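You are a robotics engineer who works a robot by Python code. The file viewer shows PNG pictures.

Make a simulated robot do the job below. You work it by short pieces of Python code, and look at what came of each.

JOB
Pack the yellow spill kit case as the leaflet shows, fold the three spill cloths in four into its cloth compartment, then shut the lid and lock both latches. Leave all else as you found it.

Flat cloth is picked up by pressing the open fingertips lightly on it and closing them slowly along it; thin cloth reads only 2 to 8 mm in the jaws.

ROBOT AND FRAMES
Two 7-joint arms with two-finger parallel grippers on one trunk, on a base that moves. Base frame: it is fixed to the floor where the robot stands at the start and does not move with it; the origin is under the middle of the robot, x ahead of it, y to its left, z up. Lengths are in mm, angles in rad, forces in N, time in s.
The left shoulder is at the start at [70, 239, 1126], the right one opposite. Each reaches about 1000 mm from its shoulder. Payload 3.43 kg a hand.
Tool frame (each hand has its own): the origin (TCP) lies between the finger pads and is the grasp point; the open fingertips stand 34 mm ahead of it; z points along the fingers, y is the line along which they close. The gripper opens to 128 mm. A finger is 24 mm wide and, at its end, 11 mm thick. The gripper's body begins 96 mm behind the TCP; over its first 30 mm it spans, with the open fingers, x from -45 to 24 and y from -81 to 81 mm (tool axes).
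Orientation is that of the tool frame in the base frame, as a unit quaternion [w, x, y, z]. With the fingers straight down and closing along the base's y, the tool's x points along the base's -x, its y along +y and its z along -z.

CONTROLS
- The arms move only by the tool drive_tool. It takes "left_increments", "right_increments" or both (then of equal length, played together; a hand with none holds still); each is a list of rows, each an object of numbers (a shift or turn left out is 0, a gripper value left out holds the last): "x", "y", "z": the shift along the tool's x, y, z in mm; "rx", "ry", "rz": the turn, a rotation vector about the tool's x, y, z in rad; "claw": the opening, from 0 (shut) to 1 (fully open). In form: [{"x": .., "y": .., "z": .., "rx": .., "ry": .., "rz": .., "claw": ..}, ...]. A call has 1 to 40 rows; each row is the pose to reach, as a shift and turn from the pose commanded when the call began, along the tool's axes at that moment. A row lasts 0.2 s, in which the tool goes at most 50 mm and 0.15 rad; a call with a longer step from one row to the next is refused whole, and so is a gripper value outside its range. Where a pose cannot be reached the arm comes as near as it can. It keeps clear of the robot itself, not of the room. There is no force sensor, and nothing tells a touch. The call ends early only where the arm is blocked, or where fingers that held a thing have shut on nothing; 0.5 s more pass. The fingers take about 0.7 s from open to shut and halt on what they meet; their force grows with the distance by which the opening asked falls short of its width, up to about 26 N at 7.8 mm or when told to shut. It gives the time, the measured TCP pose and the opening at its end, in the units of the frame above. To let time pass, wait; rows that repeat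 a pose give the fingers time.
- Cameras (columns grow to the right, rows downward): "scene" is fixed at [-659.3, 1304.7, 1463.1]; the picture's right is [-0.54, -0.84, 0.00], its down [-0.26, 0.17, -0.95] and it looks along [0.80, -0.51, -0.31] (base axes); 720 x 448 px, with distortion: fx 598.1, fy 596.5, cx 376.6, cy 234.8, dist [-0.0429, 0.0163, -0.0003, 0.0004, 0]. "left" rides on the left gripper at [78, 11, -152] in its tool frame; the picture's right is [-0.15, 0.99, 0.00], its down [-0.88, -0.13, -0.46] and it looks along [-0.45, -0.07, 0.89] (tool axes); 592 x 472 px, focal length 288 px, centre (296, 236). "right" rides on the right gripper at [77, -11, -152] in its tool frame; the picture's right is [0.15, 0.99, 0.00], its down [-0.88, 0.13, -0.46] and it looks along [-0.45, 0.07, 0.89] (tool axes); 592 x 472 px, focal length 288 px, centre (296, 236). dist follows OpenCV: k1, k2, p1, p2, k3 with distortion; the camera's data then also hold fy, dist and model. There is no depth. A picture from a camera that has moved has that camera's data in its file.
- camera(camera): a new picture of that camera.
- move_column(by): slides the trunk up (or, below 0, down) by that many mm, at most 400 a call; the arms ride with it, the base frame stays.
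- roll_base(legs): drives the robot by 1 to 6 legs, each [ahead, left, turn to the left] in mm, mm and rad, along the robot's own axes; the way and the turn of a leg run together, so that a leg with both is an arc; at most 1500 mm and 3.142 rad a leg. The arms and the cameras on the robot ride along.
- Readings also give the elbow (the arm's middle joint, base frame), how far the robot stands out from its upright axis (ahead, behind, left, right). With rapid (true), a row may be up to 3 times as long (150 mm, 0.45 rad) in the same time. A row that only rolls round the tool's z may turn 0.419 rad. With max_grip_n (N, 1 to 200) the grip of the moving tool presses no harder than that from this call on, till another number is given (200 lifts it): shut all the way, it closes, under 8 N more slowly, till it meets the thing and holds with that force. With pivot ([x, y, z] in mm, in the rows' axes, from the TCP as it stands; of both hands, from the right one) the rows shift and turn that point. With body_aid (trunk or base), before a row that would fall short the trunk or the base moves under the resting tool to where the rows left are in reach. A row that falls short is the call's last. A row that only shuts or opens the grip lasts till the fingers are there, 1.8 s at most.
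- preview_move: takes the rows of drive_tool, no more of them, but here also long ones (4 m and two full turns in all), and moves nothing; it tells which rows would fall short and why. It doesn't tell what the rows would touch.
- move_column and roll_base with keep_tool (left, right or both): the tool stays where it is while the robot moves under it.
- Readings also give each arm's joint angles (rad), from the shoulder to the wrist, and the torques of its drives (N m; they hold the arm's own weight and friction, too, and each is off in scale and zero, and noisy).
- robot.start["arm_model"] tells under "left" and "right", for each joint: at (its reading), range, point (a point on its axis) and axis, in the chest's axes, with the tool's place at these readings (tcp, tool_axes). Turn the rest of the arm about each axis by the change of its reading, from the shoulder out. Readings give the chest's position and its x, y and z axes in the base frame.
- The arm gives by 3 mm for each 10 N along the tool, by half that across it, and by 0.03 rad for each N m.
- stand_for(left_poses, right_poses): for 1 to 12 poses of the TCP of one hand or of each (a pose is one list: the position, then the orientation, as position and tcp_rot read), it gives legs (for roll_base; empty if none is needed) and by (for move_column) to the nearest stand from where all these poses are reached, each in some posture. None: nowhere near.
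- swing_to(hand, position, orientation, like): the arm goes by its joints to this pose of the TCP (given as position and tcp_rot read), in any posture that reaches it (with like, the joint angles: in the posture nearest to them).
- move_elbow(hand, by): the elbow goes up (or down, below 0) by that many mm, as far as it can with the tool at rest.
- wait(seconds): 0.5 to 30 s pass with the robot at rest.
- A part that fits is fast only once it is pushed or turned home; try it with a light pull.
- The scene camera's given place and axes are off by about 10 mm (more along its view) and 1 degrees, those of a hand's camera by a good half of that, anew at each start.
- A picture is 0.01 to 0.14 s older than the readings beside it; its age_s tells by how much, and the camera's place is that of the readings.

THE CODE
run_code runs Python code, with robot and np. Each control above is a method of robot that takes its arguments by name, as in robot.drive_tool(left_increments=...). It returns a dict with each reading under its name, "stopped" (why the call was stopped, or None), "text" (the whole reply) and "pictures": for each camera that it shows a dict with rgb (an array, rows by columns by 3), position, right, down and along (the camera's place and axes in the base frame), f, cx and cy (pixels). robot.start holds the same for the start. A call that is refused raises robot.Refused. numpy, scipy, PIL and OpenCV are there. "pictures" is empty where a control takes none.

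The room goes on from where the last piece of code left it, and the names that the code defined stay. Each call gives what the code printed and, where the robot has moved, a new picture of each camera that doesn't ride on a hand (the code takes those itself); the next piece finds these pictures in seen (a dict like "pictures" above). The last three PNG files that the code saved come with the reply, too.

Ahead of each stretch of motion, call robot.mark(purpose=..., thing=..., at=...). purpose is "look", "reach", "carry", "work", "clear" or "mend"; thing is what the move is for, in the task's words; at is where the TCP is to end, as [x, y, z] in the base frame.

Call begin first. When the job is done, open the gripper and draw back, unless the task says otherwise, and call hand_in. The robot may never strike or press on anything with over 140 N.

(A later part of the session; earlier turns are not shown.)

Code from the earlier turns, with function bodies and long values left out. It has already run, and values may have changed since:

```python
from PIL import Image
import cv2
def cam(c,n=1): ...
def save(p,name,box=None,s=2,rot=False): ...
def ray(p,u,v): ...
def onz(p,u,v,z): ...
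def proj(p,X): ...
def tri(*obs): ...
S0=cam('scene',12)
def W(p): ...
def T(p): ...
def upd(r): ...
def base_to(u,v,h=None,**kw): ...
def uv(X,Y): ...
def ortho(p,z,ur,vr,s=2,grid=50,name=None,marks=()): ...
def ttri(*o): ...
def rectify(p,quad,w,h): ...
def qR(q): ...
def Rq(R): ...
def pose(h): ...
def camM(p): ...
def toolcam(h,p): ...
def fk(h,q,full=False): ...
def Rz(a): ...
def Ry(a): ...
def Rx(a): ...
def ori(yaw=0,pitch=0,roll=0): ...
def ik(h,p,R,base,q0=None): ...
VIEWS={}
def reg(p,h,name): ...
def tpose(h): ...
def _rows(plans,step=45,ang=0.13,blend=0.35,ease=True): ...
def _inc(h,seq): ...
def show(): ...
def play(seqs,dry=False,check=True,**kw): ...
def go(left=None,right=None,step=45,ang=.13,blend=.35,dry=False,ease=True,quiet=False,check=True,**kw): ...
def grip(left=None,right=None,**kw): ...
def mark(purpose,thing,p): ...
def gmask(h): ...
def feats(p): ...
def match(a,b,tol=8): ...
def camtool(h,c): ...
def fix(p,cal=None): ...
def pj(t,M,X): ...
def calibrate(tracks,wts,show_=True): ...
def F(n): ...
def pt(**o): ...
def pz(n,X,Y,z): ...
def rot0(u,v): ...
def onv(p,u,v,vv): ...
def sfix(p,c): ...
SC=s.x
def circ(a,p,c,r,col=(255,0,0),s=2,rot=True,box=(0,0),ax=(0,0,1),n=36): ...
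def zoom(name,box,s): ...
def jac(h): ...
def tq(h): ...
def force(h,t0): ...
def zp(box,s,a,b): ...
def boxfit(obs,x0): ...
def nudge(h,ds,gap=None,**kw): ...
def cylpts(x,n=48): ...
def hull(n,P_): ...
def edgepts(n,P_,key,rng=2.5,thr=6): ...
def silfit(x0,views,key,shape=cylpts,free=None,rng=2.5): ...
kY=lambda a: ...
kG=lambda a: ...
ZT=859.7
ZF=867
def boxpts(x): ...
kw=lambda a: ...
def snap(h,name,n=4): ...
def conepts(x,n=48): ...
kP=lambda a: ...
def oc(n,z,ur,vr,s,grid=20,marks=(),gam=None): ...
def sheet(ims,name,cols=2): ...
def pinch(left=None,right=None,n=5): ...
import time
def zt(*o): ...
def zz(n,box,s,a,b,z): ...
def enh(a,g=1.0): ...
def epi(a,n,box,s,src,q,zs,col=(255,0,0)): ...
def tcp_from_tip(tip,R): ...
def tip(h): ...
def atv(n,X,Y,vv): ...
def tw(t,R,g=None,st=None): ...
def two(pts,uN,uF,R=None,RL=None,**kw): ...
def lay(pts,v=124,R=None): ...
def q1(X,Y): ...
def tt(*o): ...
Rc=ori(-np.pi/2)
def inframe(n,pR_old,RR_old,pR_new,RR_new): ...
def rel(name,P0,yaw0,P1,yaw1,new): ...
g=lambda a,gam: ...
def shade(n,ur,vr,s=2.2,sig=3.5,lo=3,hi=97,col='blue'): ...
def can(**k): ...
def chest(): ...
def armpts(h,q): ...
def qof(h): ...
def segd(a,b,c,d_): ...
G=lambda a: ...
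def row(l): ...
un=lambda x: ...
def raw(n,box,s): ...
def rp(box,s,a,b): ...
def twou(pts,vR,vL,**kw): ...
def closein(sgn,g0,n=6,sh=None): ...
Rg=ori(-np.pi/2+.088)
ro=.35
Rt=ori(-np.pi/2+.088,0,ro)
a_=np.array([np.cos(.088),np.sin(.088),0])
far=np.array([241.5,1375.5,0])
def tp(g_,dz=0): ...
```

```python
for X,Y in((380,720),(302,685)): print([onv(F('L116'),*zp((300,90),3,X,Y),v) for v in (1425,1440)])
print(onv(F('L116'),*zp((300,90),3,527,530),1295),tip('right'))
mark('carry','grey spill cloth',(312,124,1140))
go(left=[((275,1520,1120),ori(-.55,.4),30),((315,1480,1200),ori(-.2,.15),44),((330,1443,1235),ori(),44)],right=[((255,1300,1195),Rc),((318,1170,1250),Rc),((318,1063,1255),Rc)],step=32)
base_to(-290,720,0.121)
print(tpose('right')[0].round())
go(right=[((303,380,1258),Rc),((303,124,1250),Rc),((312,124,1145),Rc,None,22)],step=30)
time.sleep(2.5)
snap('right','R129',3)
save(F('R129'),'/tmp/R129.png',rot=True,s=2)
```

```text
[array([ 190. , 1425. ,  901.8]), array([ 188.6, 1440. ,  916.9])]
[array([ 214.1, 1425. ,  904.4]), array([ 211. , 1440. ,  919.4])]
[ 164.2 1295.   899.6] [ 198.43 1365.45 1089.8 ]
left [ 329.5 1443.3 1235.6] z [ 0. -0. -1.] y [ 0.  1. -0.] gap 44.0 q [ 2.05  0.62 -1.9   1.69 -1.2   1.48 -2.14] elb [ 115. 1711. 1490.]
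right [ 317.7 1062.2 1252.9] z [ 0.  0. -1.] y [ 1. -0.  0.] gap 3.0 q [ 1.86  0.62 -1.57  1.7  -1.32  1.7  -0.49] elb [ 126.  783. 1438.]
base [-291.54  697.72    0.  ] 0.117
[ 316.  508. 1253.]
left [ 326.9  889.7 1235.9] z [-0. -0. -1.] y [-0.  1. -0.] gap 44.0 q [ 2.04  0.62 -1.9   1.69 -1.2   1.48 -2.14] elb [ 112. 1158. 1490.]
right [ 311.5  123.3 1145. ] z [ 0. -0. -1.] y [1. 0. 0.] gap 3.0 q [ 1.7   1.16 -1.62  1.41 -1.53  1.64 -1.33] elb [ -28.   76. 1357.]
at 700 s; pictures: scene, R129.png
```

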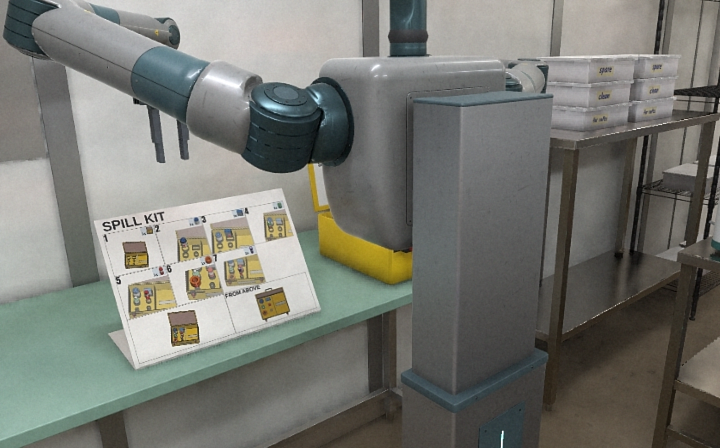

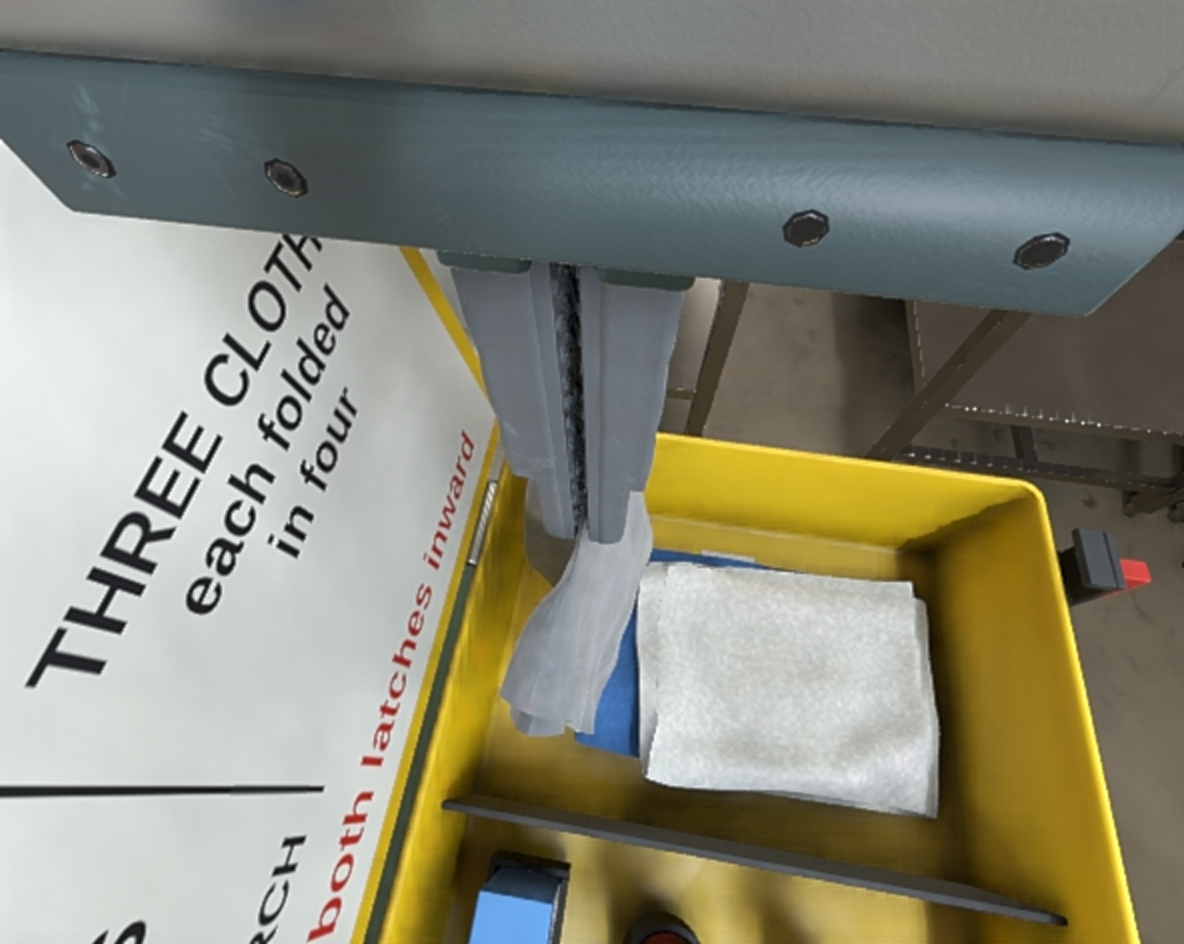

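```python
mark('carry','grey spill cloth',(114,124,ZF+60))
lay([(314,203,14),(282,191,14),(241,167,18),(186,116,20),(137,58,18),(115,29,12)])
time.sleep(1)
snap('right','R130',3)
save(F('R130'),'/tmp/R130.png',rot=True,s=2)
```

```text
left [ 326.8  889.7 1235.9] z [-0. -0. -1.] y [-0.  1. -0.] gap 44.0 q [ 2.04  0.62 -1.9   1.68 -1.2   1.48 -2.15] elb [ 113. 1158. 1489.]
right [114.8 126.6 931.4] z [ 0.    0.01 -1.  ] y [ 1.   -0.01  0.  ] gap 3.0 q [ 1.34  1.53 -1.8   1.92 -1.74  1.14 -1.14] elb [-181.   31. 1313.]
at 705 s; pictures: scene, R130.png
```

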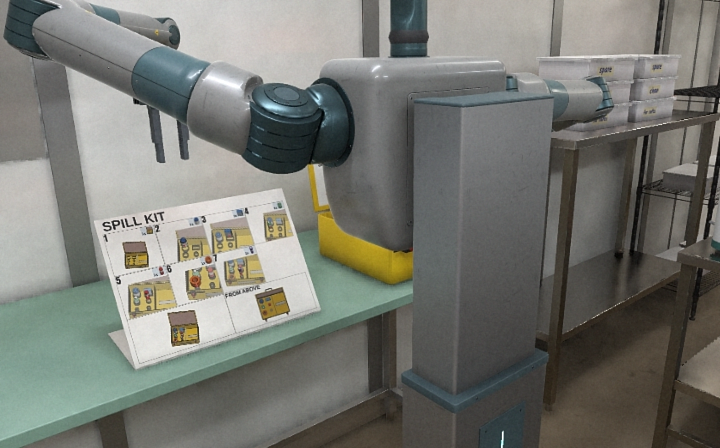

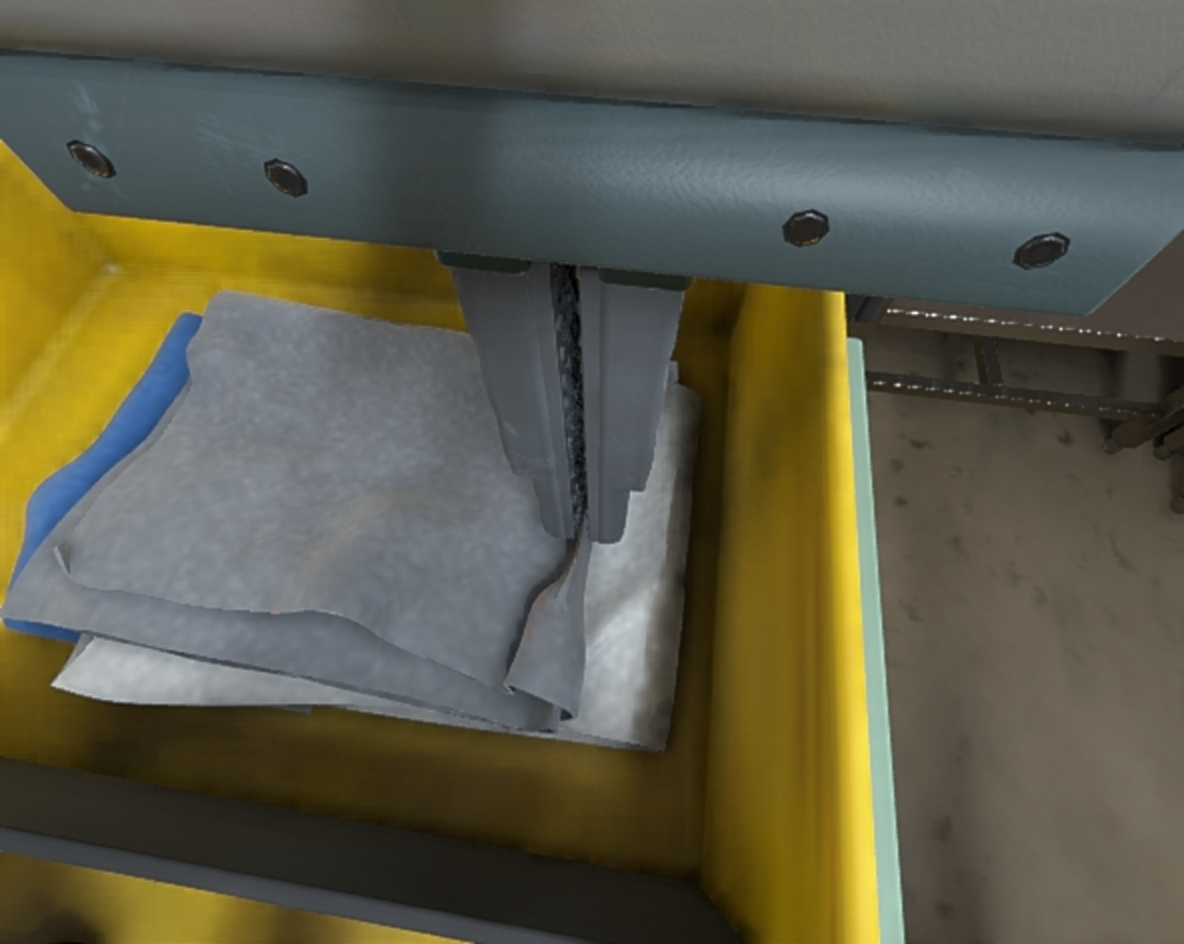

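```python
lay([(111,21,8)],v=125)
mark('clear','grey spill cloth',(190,100,ZF+250))
grip(right=20)
go(right=[tw((101,125,ZF+30),Rc,22,12),tw((112,124,ZF+110),Rc,30,30),tw((195,75,ZF+205),Rc,100,35)])
time.sleep(1)
snap('right','R131',3)
save(F('R131'),'/tmp/R131.png',rot=True,s=2)
Image.fromarray(oc('R131',ZF+18,(40,400),(0,260),2.5,gam=.8)).save('/tmp/a1.png')
```

```text
left [ 326.9  889.9 1235.8] z [-0. -0. -1.] y [-0.  1. -0.] gap 44.0 q [ 2.04  0.62 -1.9   1.68 -1.2   1.48 -2.15] elb [ 113. 1158. 1489.]
right [111.5 125.  922.3] z [-0. -0. -1.] y [ 1.  0. -0.] gap 3.0 q [ 1.32  1.52 -1.81  1.92 -1.77  1.13 -1.14] elb [-179.   30. 1311.]
gaps 44.0 20.0
left [ 326.3  889.5 1236.1] z [-0. -0. -1.] y [-0.  1. -0.] gap 44.0 q [ 2.04  0.62 -1.9   1.69 -1.2   1.48 -2.15] elb [ 113. 1158. 1489.]
right [ 194.8   75.2 1106.4] z [ 0.  0. -1.] y [1. 0. 0.] gap 100.4 q [ 1.65  1.45 -1.62  1.68 -1.56  1.59 -1.35] elb [-146.   35. 1337.]
at 709 s; pictures: scene, R131.png, a1.png
```

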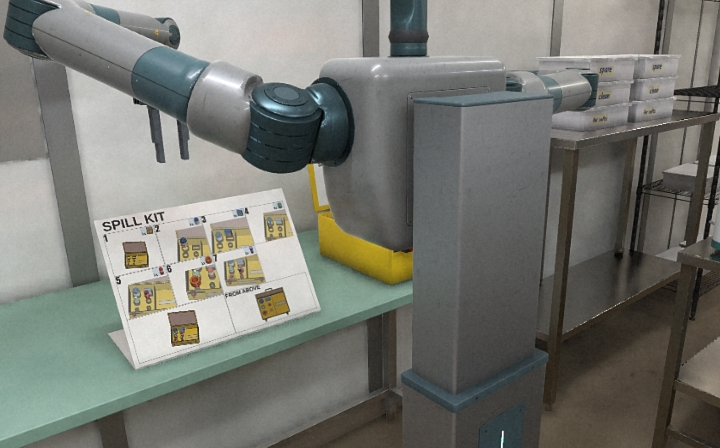

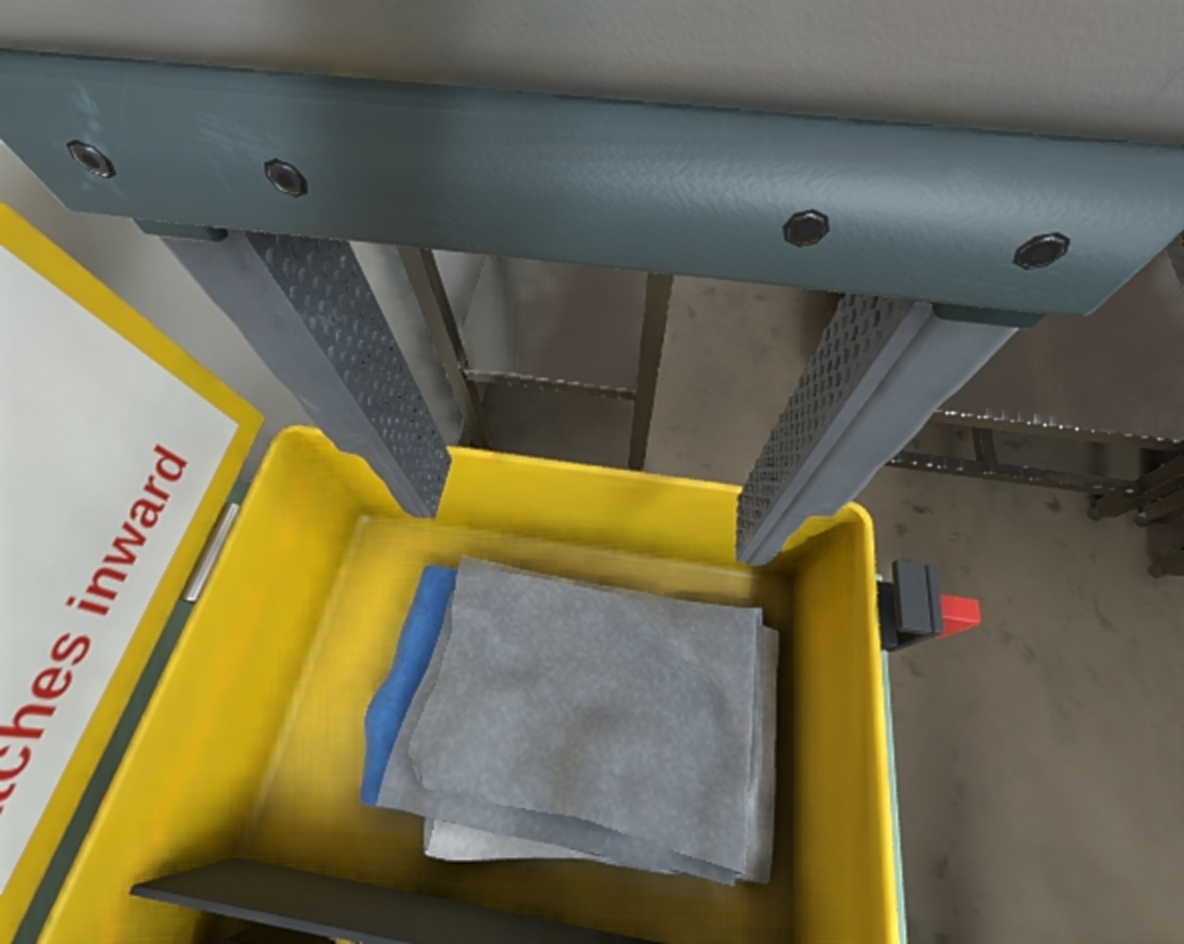

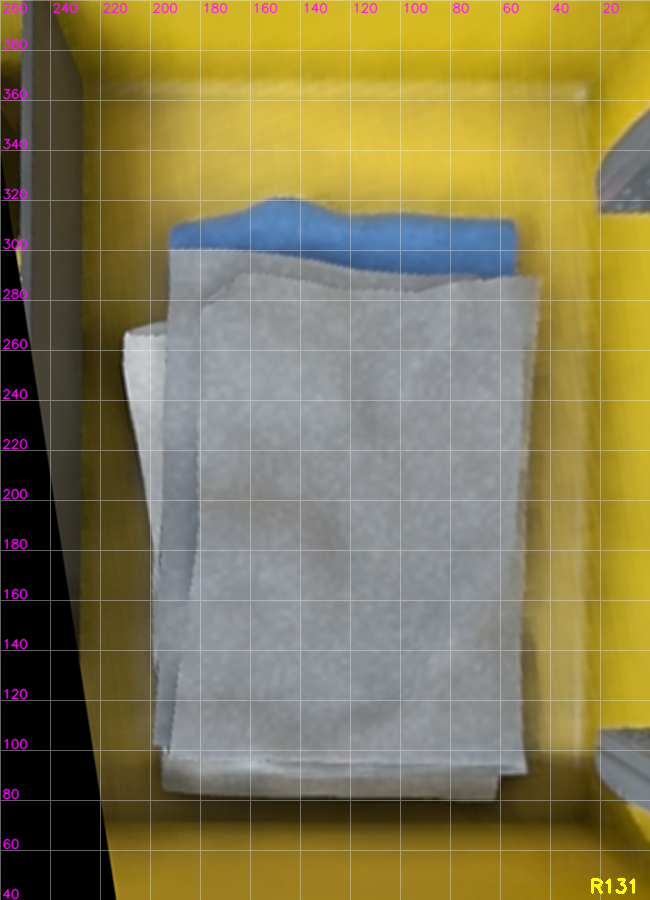

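```python
show()
```

```text
left [ 326.3  889.5 1236.1] z [-0. -0. -1.] y [-0.  1. -0.] gap 44.0 q [ 2.04  0.62 -1.9   1.69 -1.2   1.48 -2.15] elb [ 113. 1158. 1489.]
right [ 194.8   75.2 1106.4] z [ 0.  0. -1.] y [1. 0. 0.] gap 100.4 q [ 1.65  1.45 -1.62  1.68 -1.56  1.59 -1.35] elb [-146.   35. 1337.]
at 709 s; pictures: none, as the robot has not moved
```

```python
print(sorted(VIEWS.keys()))
for n in ['L0','R0','R1','L12','R26','R42','R44','L91','R107','R131']:
    p=F(n); print(n,T(p['position']).round(0), np.round(p['along'],2))
def shot(names,file,cols=3,s=1):
    ims=[]
    for n in names:
        a=np.ascontiguousarray(VIEWS[n]['rgb'][::-1,::-1]).copy()
        a=cv2.resize(a,None,fx=s,fy=s,interpolation=cv2.INTER_CUBIC)
        cv2.putText(a,n,(5,20),0,.7,(255,0,255),2); ims.append(a)
    while len(ims)%cols: ims.append(np.zeros_like(ims[0]))
    Image.fromarray(np.vstack([np.hstack(ims[i:i+cols]) for i in range(0,len(ims),cols)])).save(file)
shot(['L0','R0','R1','L12','R26','R42','R44','L91','R107'],'lid_a.png')
print(list(robot.start['pictures'].keys()))
Image.fromarray(cv2.resize(robot.start['pictures']['scene']['rgb'],None,fx=2,fy=2,interpolation=cv2.INTER_CUBIC)).save('lid_b.png')
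```

```text
['L0', 'L1', 'L10', 'L100', 'L101', 'L102', 'L103', 'L104', 'L105', 'L106', 'L107', 'L108', 'L109', 'L11', 'L110', 'L111', 'L112', 'L113', 'L114', 'L115', 'L116', 'L12', 'L13', 'L14', 'L15', 'L16', 'L17', 'L18', 'L19', 'L2', 'L20', 'L21', 'L22', 'L23', 'L24', 'L25', 'L26', 'L27', 'L28', 'L29', 'L3', 'L30', 'L31', 'L32', 'L33', 'L34', 'L35', 'L36', 'L37', 'L38', 'L39', 'L4', 'L40', 'L41', 'L42', 'L43', 'L44', 'L45', 'L46', 'L47', 'L48', 'L49', 'L5', 'L50', 'L51', 'L52', 'L53', 'L54', 'L55', 'L56', 'L57', 'L58', 'L59', 'L6', 'L60', 'L61', 'L62', 'L63', 'L64', 'L65', 'L66', 'L67', 'L68', 'L69', 'L7', 'L70', 'L71', 'L72', 'L73', 'L74', 'L75', 'L76', 'L77', 'L78', 'L79', 'L8', 'L80', 'L81', 'L82', 'L83', 'L84', 'L85', 'L86', 'L87', 'L88', 'L89', 'L9', 'L90', 'L91', 'L92', 'L93', 'L94', 'L95', 'L96', 'L97', 'L98', 'L99', 'R0', 'R1', 'R10', 'R100', 'R101', 'R102', 'R103', 'R104', 'R105', 'R106', 'R107', 'R108', 'R109', 'R11', 'R110', 'R111', 'R112', 'R113', 'R114', 'R115', 'R116', 'R117', 'R118', 'R119', 'R12', 'R120', 'R121', 'R122', 'R123', 'R124', 'R125', 'R126', 'R127', 'R128', 'R129', 'R13', 'R130', 'R131', 'R14', 'R15', 'R16', 'R17', 'R18', 'R19', 'R2', 'R20', 'R21', 'R22', 'R23', 'R24', 'R25', 'R26', 'R27', 'R28', 'R29', 'R3', 'R30', 'R31', 'R32', 'R33', 'R34', 'R35', 'R36', 'R37', 'R38', 'R39', 'R4', 'R40', 'R41', 'R42', 'R43', 'R44', 'R45', 'R46', 'R47', 'R48', 'R49', 'R5', 'R50', 'R51', 'R52', 'R53', 'R54', 'R55', 'R56', 'R57', 'R58', 'R59', 'R6', 'R60', 'R61', 'R62', 'R63', 'R64', 'R65', 'R66', 'R67', 'R68', 'R69', 'R7', 'R70', 'R71', 'R72', 'R73', 'R74', 'R75', 'R76', 'R77', 'R78', 'R79', 'R8', 'R80', 'R81', 'R82', 'R83', 'R84', 'R85', 'R86', 'R87', 'R88', 'R89', 'R9', 'R90', 'R91', 'R92', 'R93', 'R94', 'R95', 'R96', 'R97', 'R98', 'R99']
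L0 [  -8.  283. 1268.] [ 0.44 -0.07 -0.89]
R0 [ -93. -106. 1313.] [ 0.45  0.07 -0.89]
R1 [  20.  675. 1514.] [ 0.43  0.13 -0.89]
L12 [ 101.  462. 1096.] [ 0.36 -0.28 -0.89]
R26 [ 144.  376. 1363.] [ 0.43  0.12 -0.89]
R42 [  91.  201. 1253.] [ 0.13 -0.43 -0.89]
R44 [ 203.  137. 1248.] [ 0.13 -0.43 -0.89]
L91 [ 259.  927. 1368.] [ 0.45 -0.02 -0.89]
R107 [  64.  430. 1408.] [ 0.48  0.23 -0.85]
R131 [ 182.  152. 1253.] [ 0.13 -0.43 -0.89]
['scene', 'right', 'left']
at 709 s; pictures: lid_a.png, lid_b.png
```

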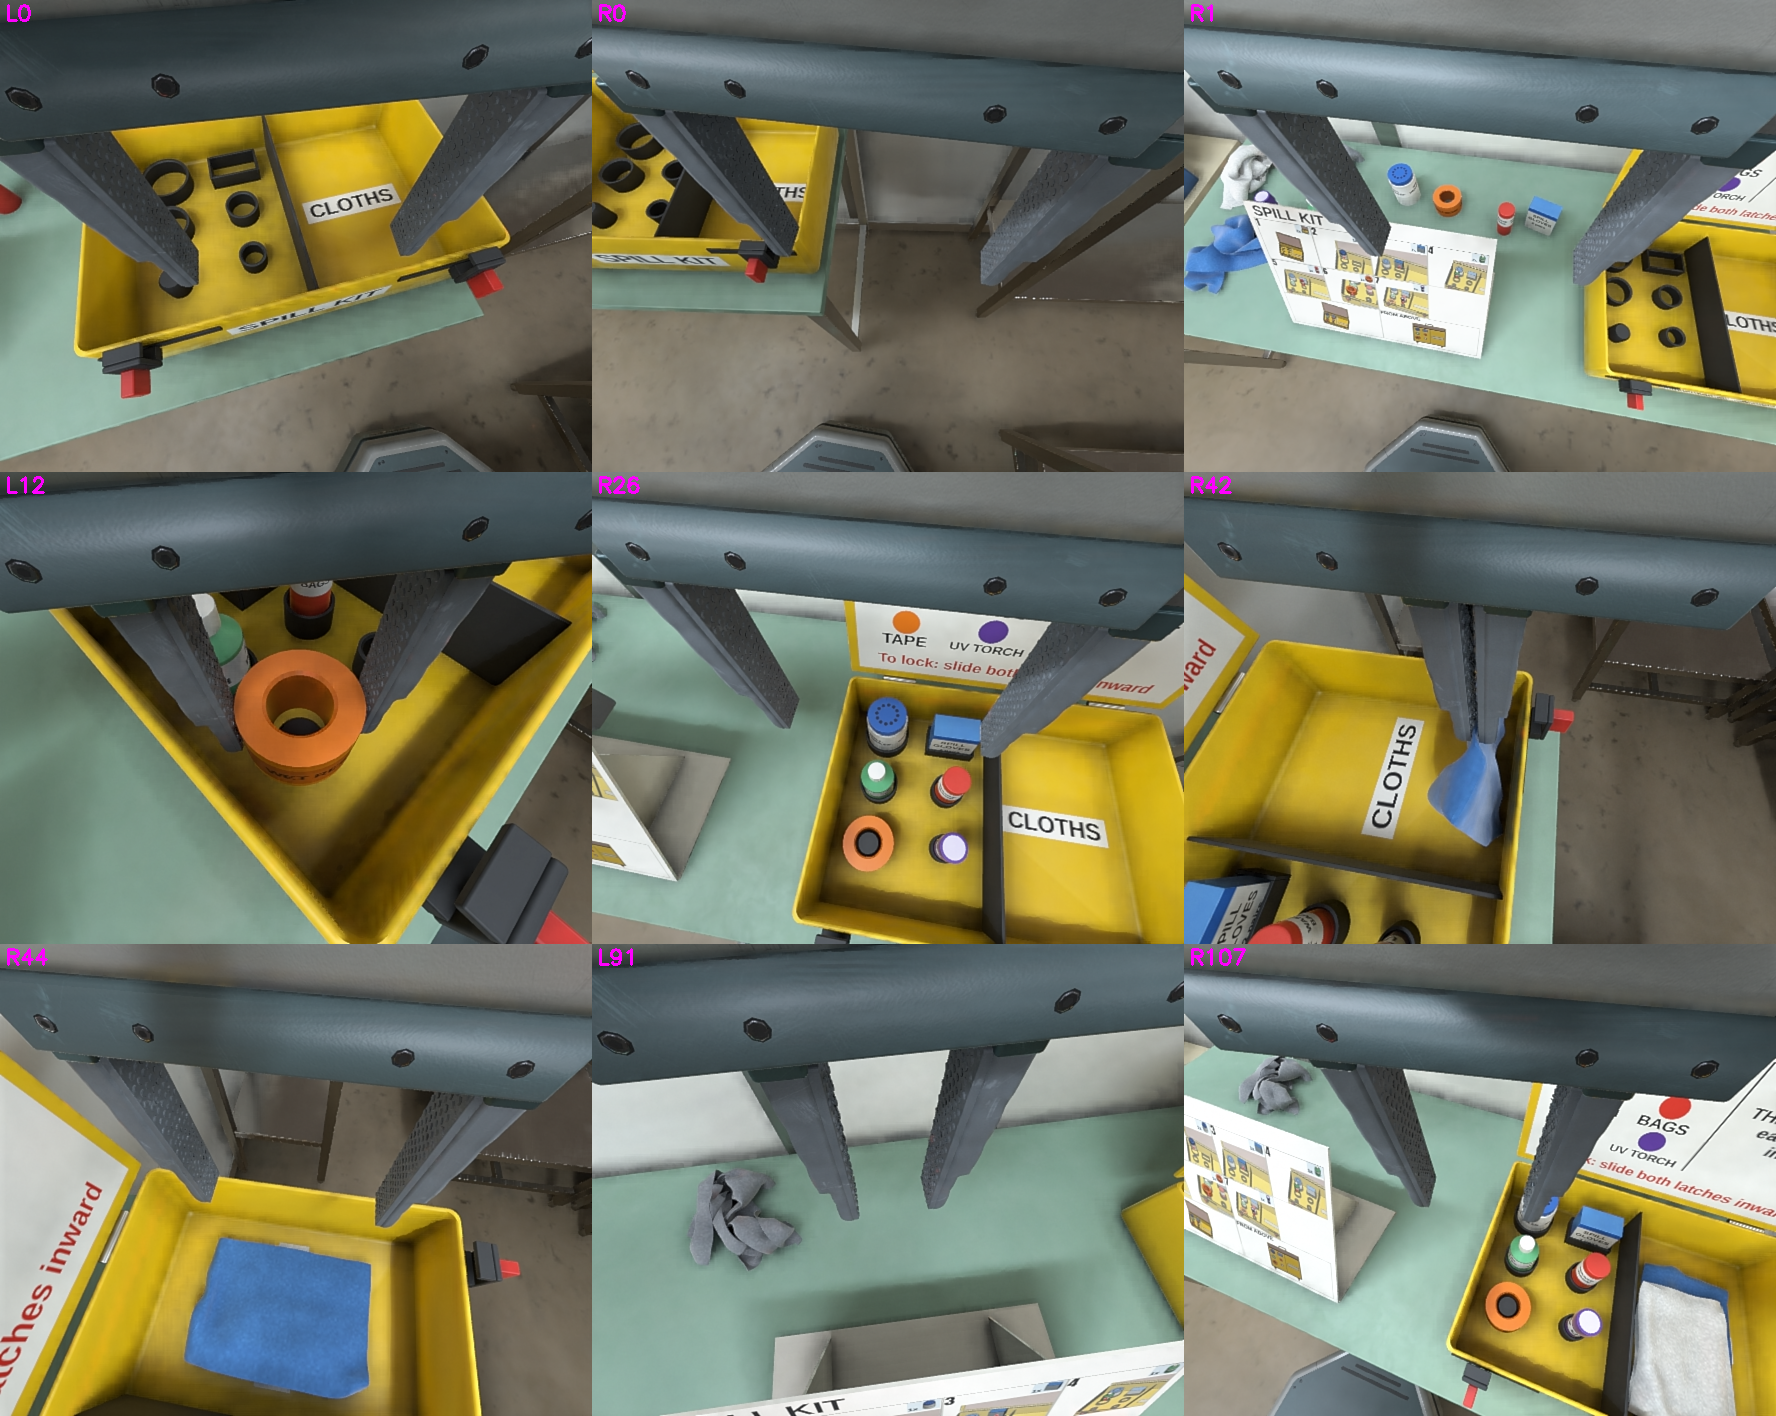

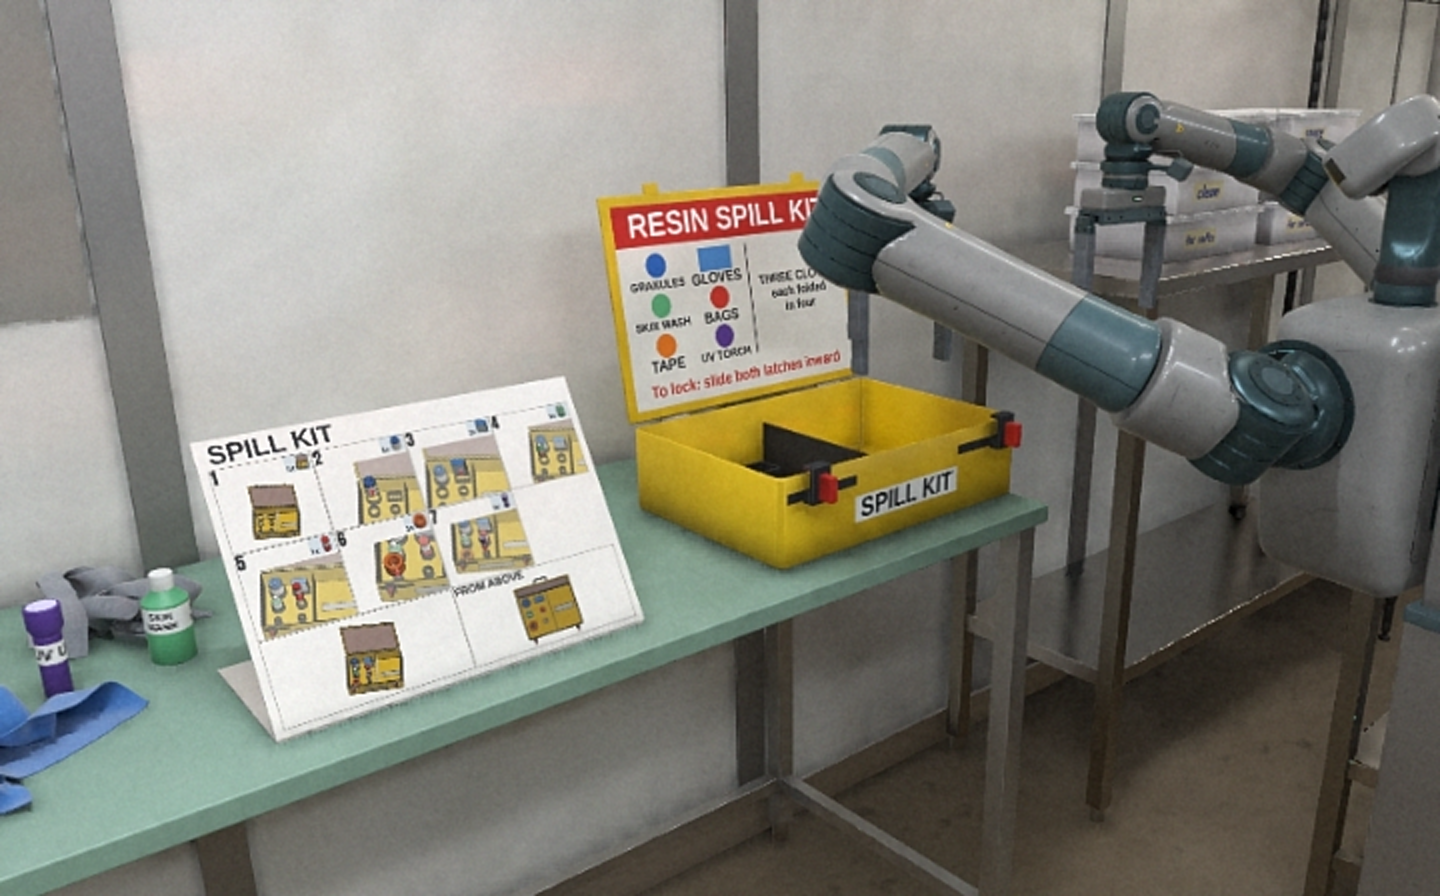

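```python
def tile(lst,file,cols):
    H=max(a.shape[0] for a in lst); Wd=max(a.shape[1] for a in lst)
    o=[]
    for a in lst:
        b=np.zeros((H,Wd,3),np.uint8); b[:a.shape[0],:a.shape[1]]=a; o.append(b)
    while len(o)%cols: o.append(np.zeros((H,Wd,3),np.uint8))
    Image.fromarray(np.vstack([np.hstack(o[i:i+cols]) for i in range(0,len(o),cols)])).save(file)
def gm(a,g=.6): return (255*(a/255.)**g).astype(np.uint8)
tile([gm(zoom('L0',(70,300,240,410),5)),gm(zoom('L0',(360,220,530,330),5)),gm(zoom('R0',(90,210,260,320),5)),gm(zoom('L12',(400,330,592,472),4))],'lat_a.png',2)
for n in ['L1','L2','R2','R3']:
    p=F(n); print(n,T(p['position']).round(0), np.round(p['along'],2))
shot(['L1','L2','R2','R3','R104','R106'],'lat_b.png')
```

```text
L1 [  53. 1073. 1468.] [ 0.45 -0.01 -0.89]
L2 [ 207. 1140. 1393.] [ 0.45 -0.02 -0.89]
R2 [ 169.  743. 1439.] [ 0.43  0.12 -0.89]
R3 [ 358.  921. 1218.] [ 0.43  0.12 -0.89]
at 709 s; pictures: lat_a.png, lat_b.png
```

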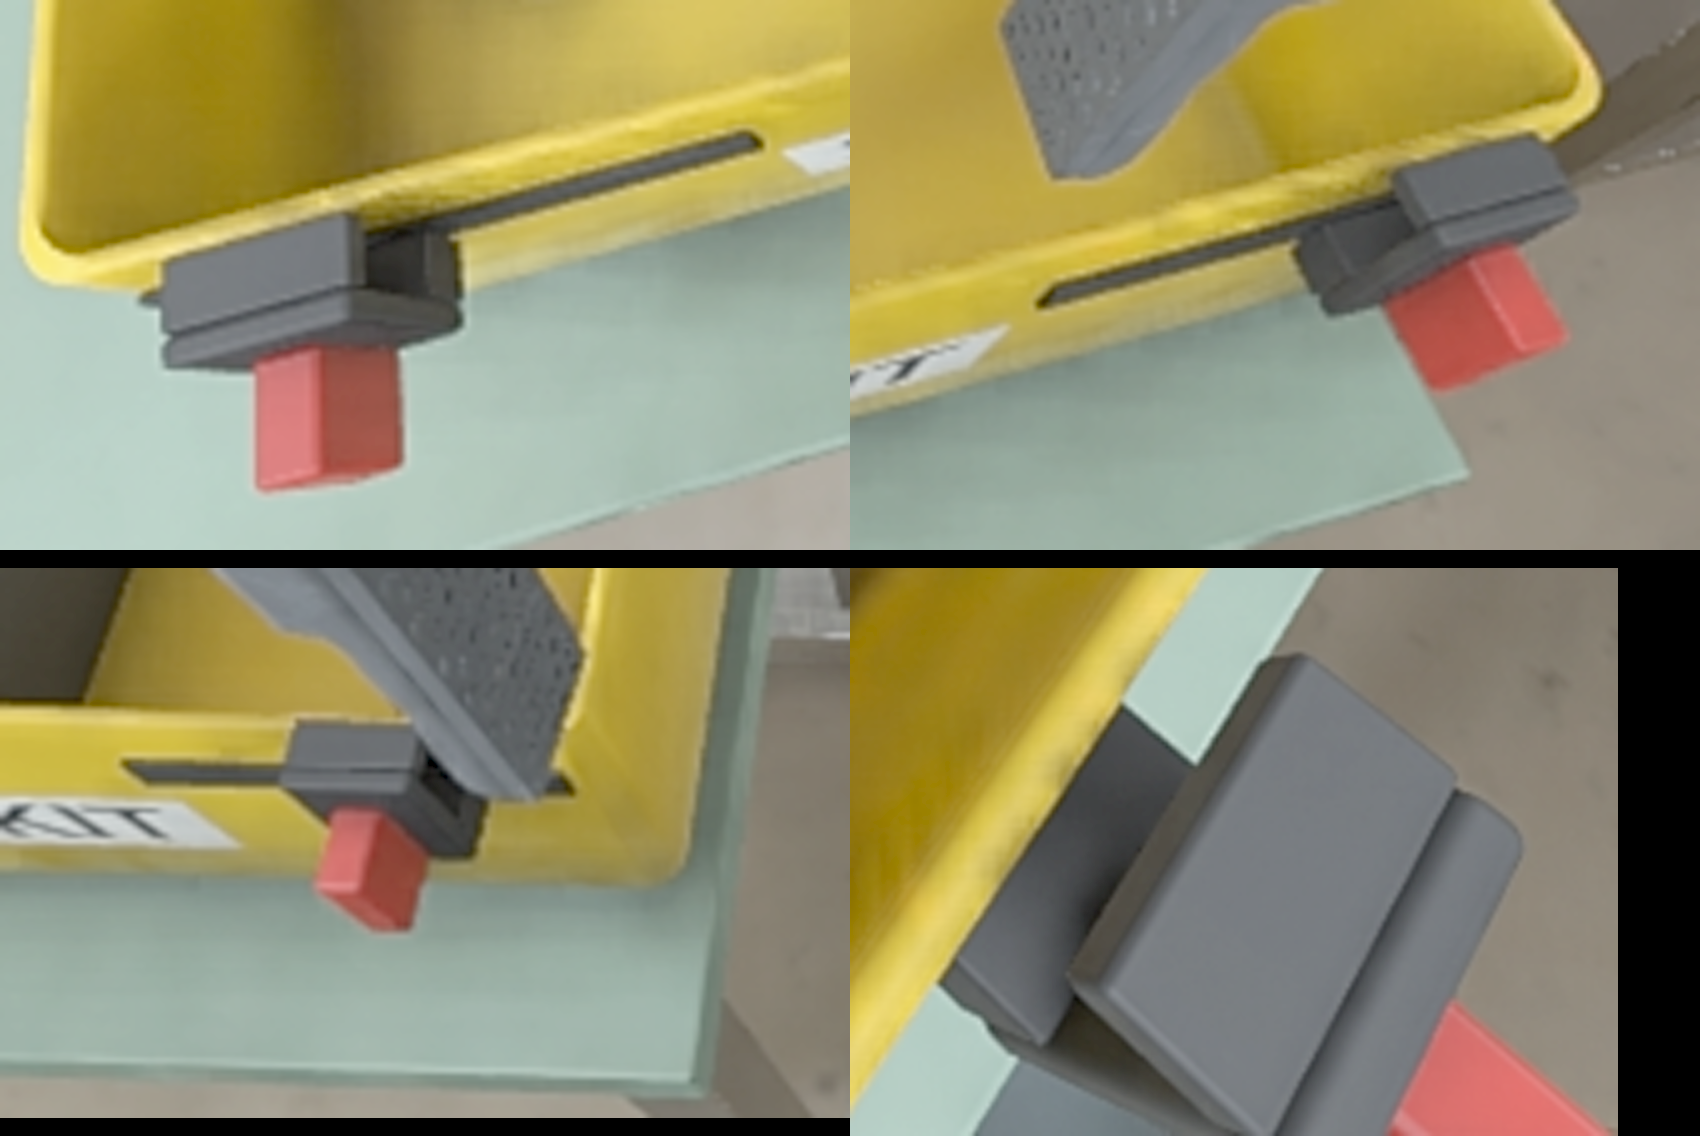

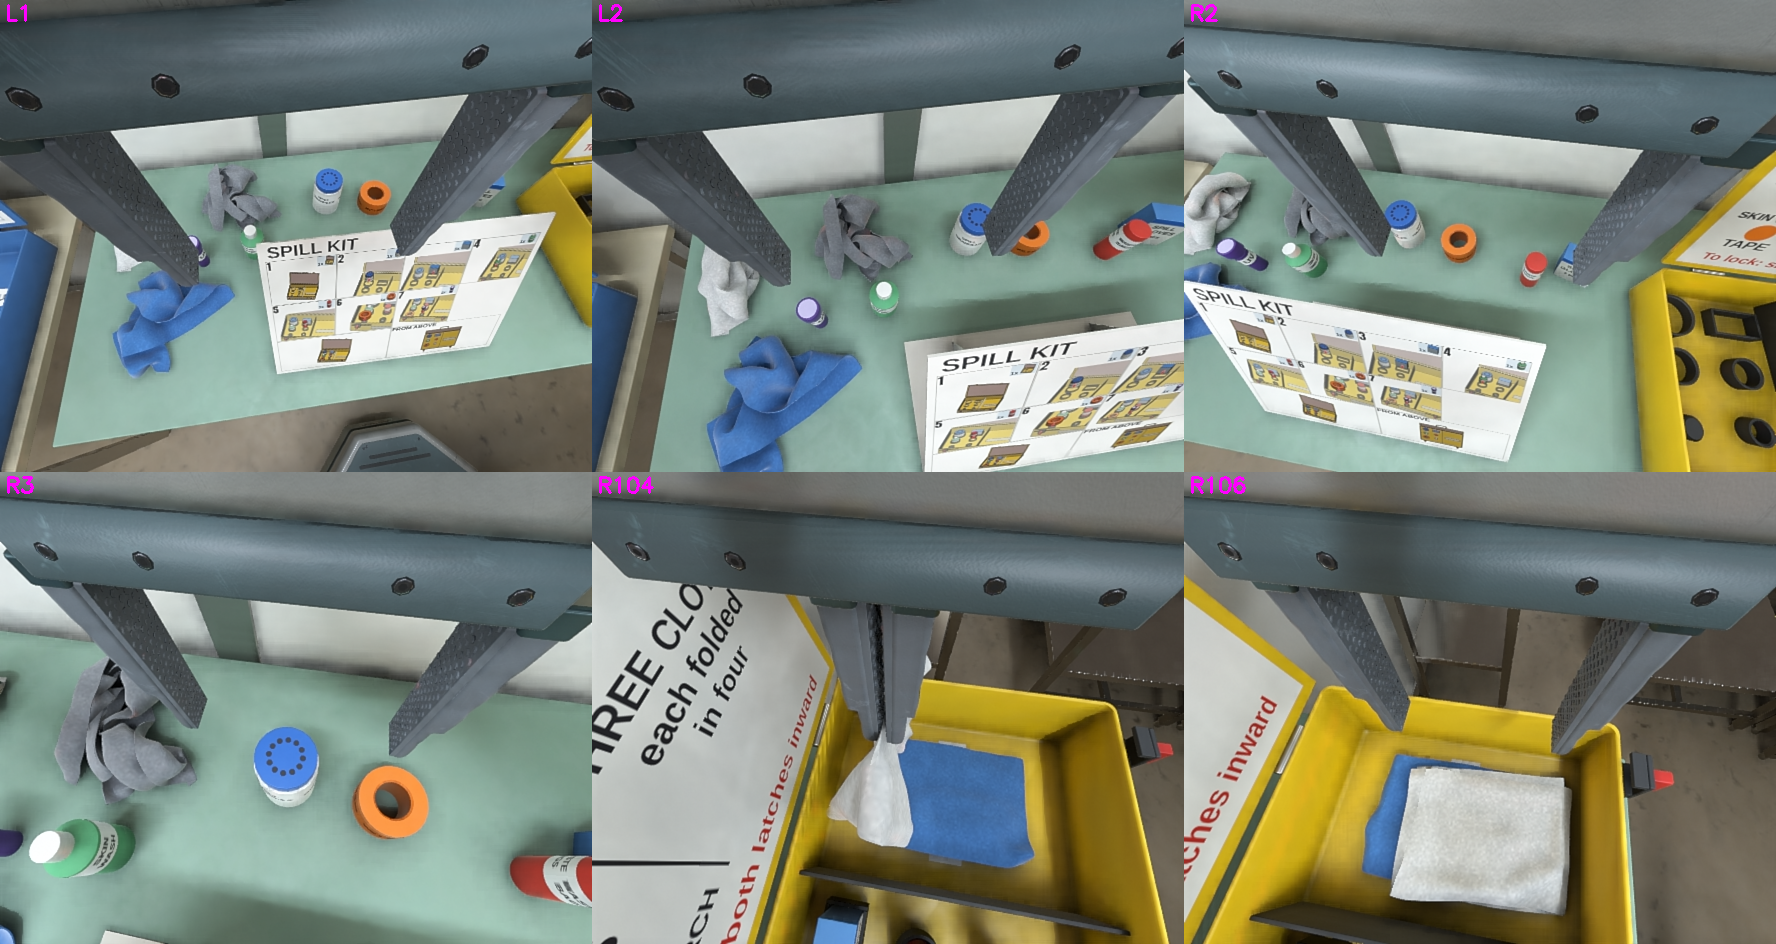

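```python
bL=(70,300,240,410); bR=(360,220,530,330); b0=(90,210,260,320)
# right knob top face corners: L0 and R0
print('R knob outer-front',zt(('L0',bR,5,1567-850,337),('R0',b0,5,353,893-568)))
print('R knob inner-front',zt(('L0',bR,5,1522-850,355),('R0',b0,5,316,888-568)))
print('R black top inner back',zt(('L0',bR,5,1395-850,177),('R0',b0,5,298,720-568)))
print('R rail inner end',zt(('L0',bR,5,1040-850,303),('R0',b0,5,135,782-568)))
for z in (980,984): 
    print(z,'Lknob',zz('L0',bL,5,258,490,z),zz('L0',bL,5,322,474,z),zz('L0',bL,5,255,372,z),'Rknob',zz('L0',bR,5,717,337,z),zz('L0',bR,5,672,355,z))
print('L black top',[zz('L0',bL,5,a,b,1000) for a,b in((163,263),(350,215),(350,290),(165,335))])
print('R black top',[zz('L0',bR,5,a-850,b,1000) for a,b in((1395,177),(1535,135),(1570,180),(1425,225))])
tile([oc('L0',984,(0,120),(0,500),3),oc('R107',984,(0,120),(0,500),3),oc('R1',984,(0,120),(0,500),3),oc('R131',984,(0,120),(0,500),3),oc('R44',984,(0,120),(0,500),3)],'lat_c.png',1)
sp=robot.start['pictures']['scene']
```

```text
R knob outer-front (array([ 16.3,  59.3, 987.5]), [0.3, 0.3])
R knob inner-front (array([ 16.6,  69.1, 986.6]), [0.8, 0.8])
R black top inner back (array([ 56.2,  79.6, 995.4]), [1.2, 1.2])
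R rail inner end (array([ 57.9, 143.5, 954. ]), [0.5, 0.5])
980 Lknob [ 19.8 431.9 980. ] [ 19.3 421.2 980. ] [ 39.1 432.3 980. ] Rknob [ 17.2  53.3 980. ] [ 16.4  64.4 980. ]
984 Lknob [ 19.4 429.9 984. ] [ 18.9 419.3 984. ] [ 38.5 430.3 984. ] Rknob [ 16.9  56.5 984. ] [ 16.   67.4 984. ]
L black top [array([  57.7,  437.1, 1000. ]), array([  57.1,  405.8, 1000. ]), array([  44.6,  406.3, 1000. ]), array([  45.8,  436.6, 1000. ])]
R black top [array([  53.9,   83.5, 1000. ]), array([  54.5,   50.9, 1000. ]), array([  43.8,   49.7, 1000. ]), array([  43.1,   83.3, 1000. ])]
at 709 s; pictures: lat_c.png
```

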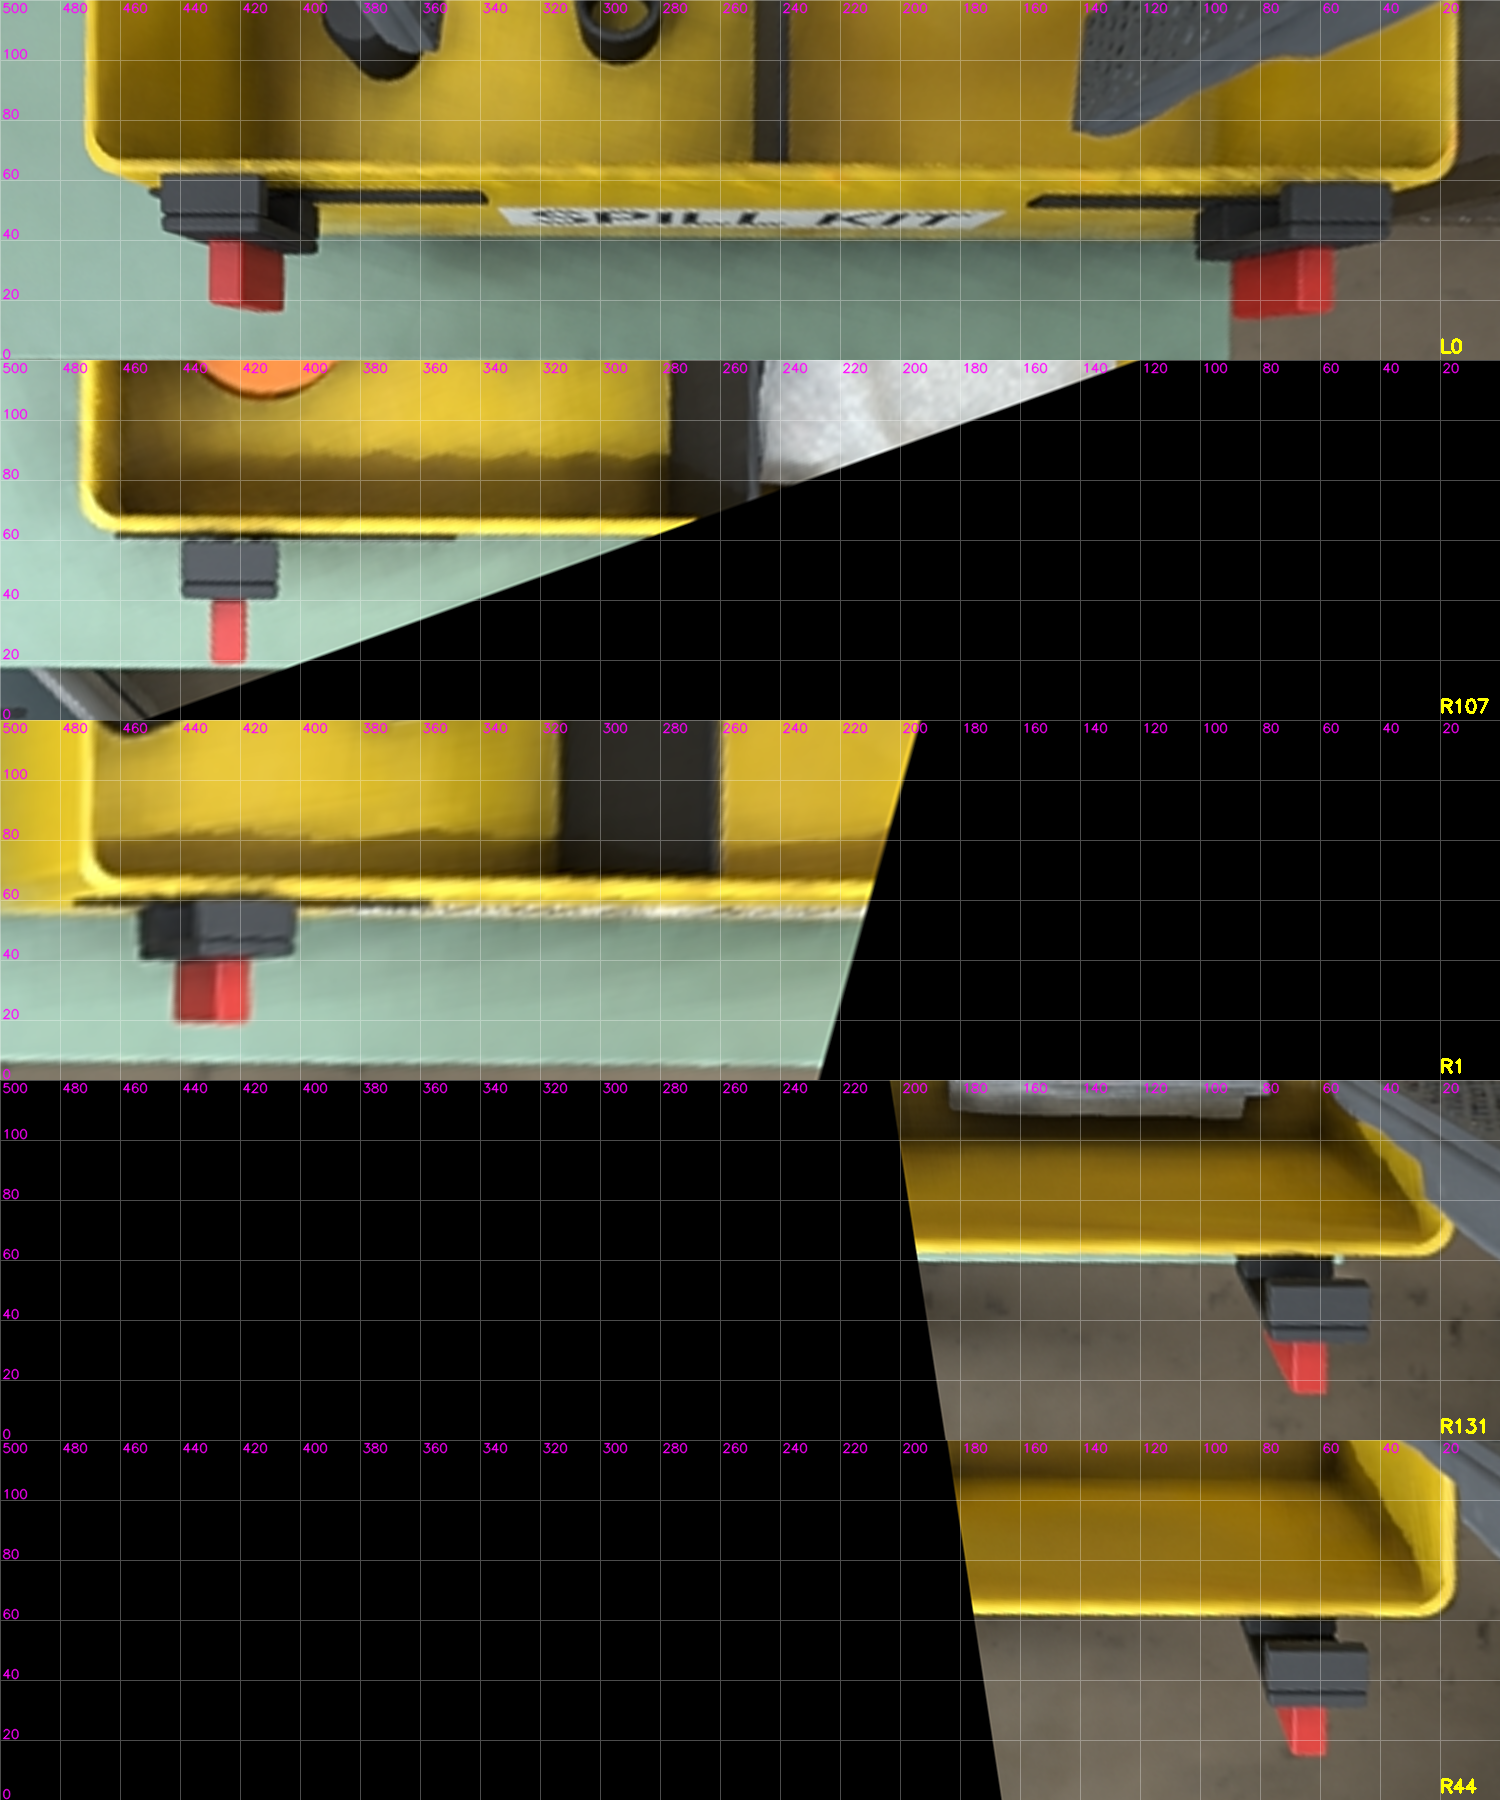

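```python
S=sfix(S0,SC)
for nm,(X,Y),vv in [('top left',(598,198),474),('hinge left',(631,422),474)]:
    print(nm,onv(S,X/2-.25,Y/2-.25,vv))
for P in [(440,474,1303),(440,245,1303),(440,380,1315),(440,110,1315),(383,474,990)]:
    print(P,(proj(S,W(P))*2+.5).round())
a=cv2.resize(S0['rgb'][75:225,285:445],None,fx=6,fy=6,interpolation=cv2.INTER_CUBIC)
b=cv2.resize(S0['rgb'][275:335,245:305],None,fx=12,fy=12,interpolation=cv2.INTER_CUBIC)
c=zoom('R2',(220,400,300,460),10)
d=zoom('L1',(400,305,480,365),10)
tile([a,b,c,d],'lid_c.png',2)
```

```text
top left [ 439.   474.  1303.7]
hinge left [379.5 474.  995. ]
(440, 474, 1303) [598. 198.]
(440, 245, 1303) [726. 189.]
(440, 380, 1315) [653. 186.]
(440, 110, 1315) [793. 176.]
(383, 474, 990) [630. 425.]
at 709 s; pictures: lid_c.png
```

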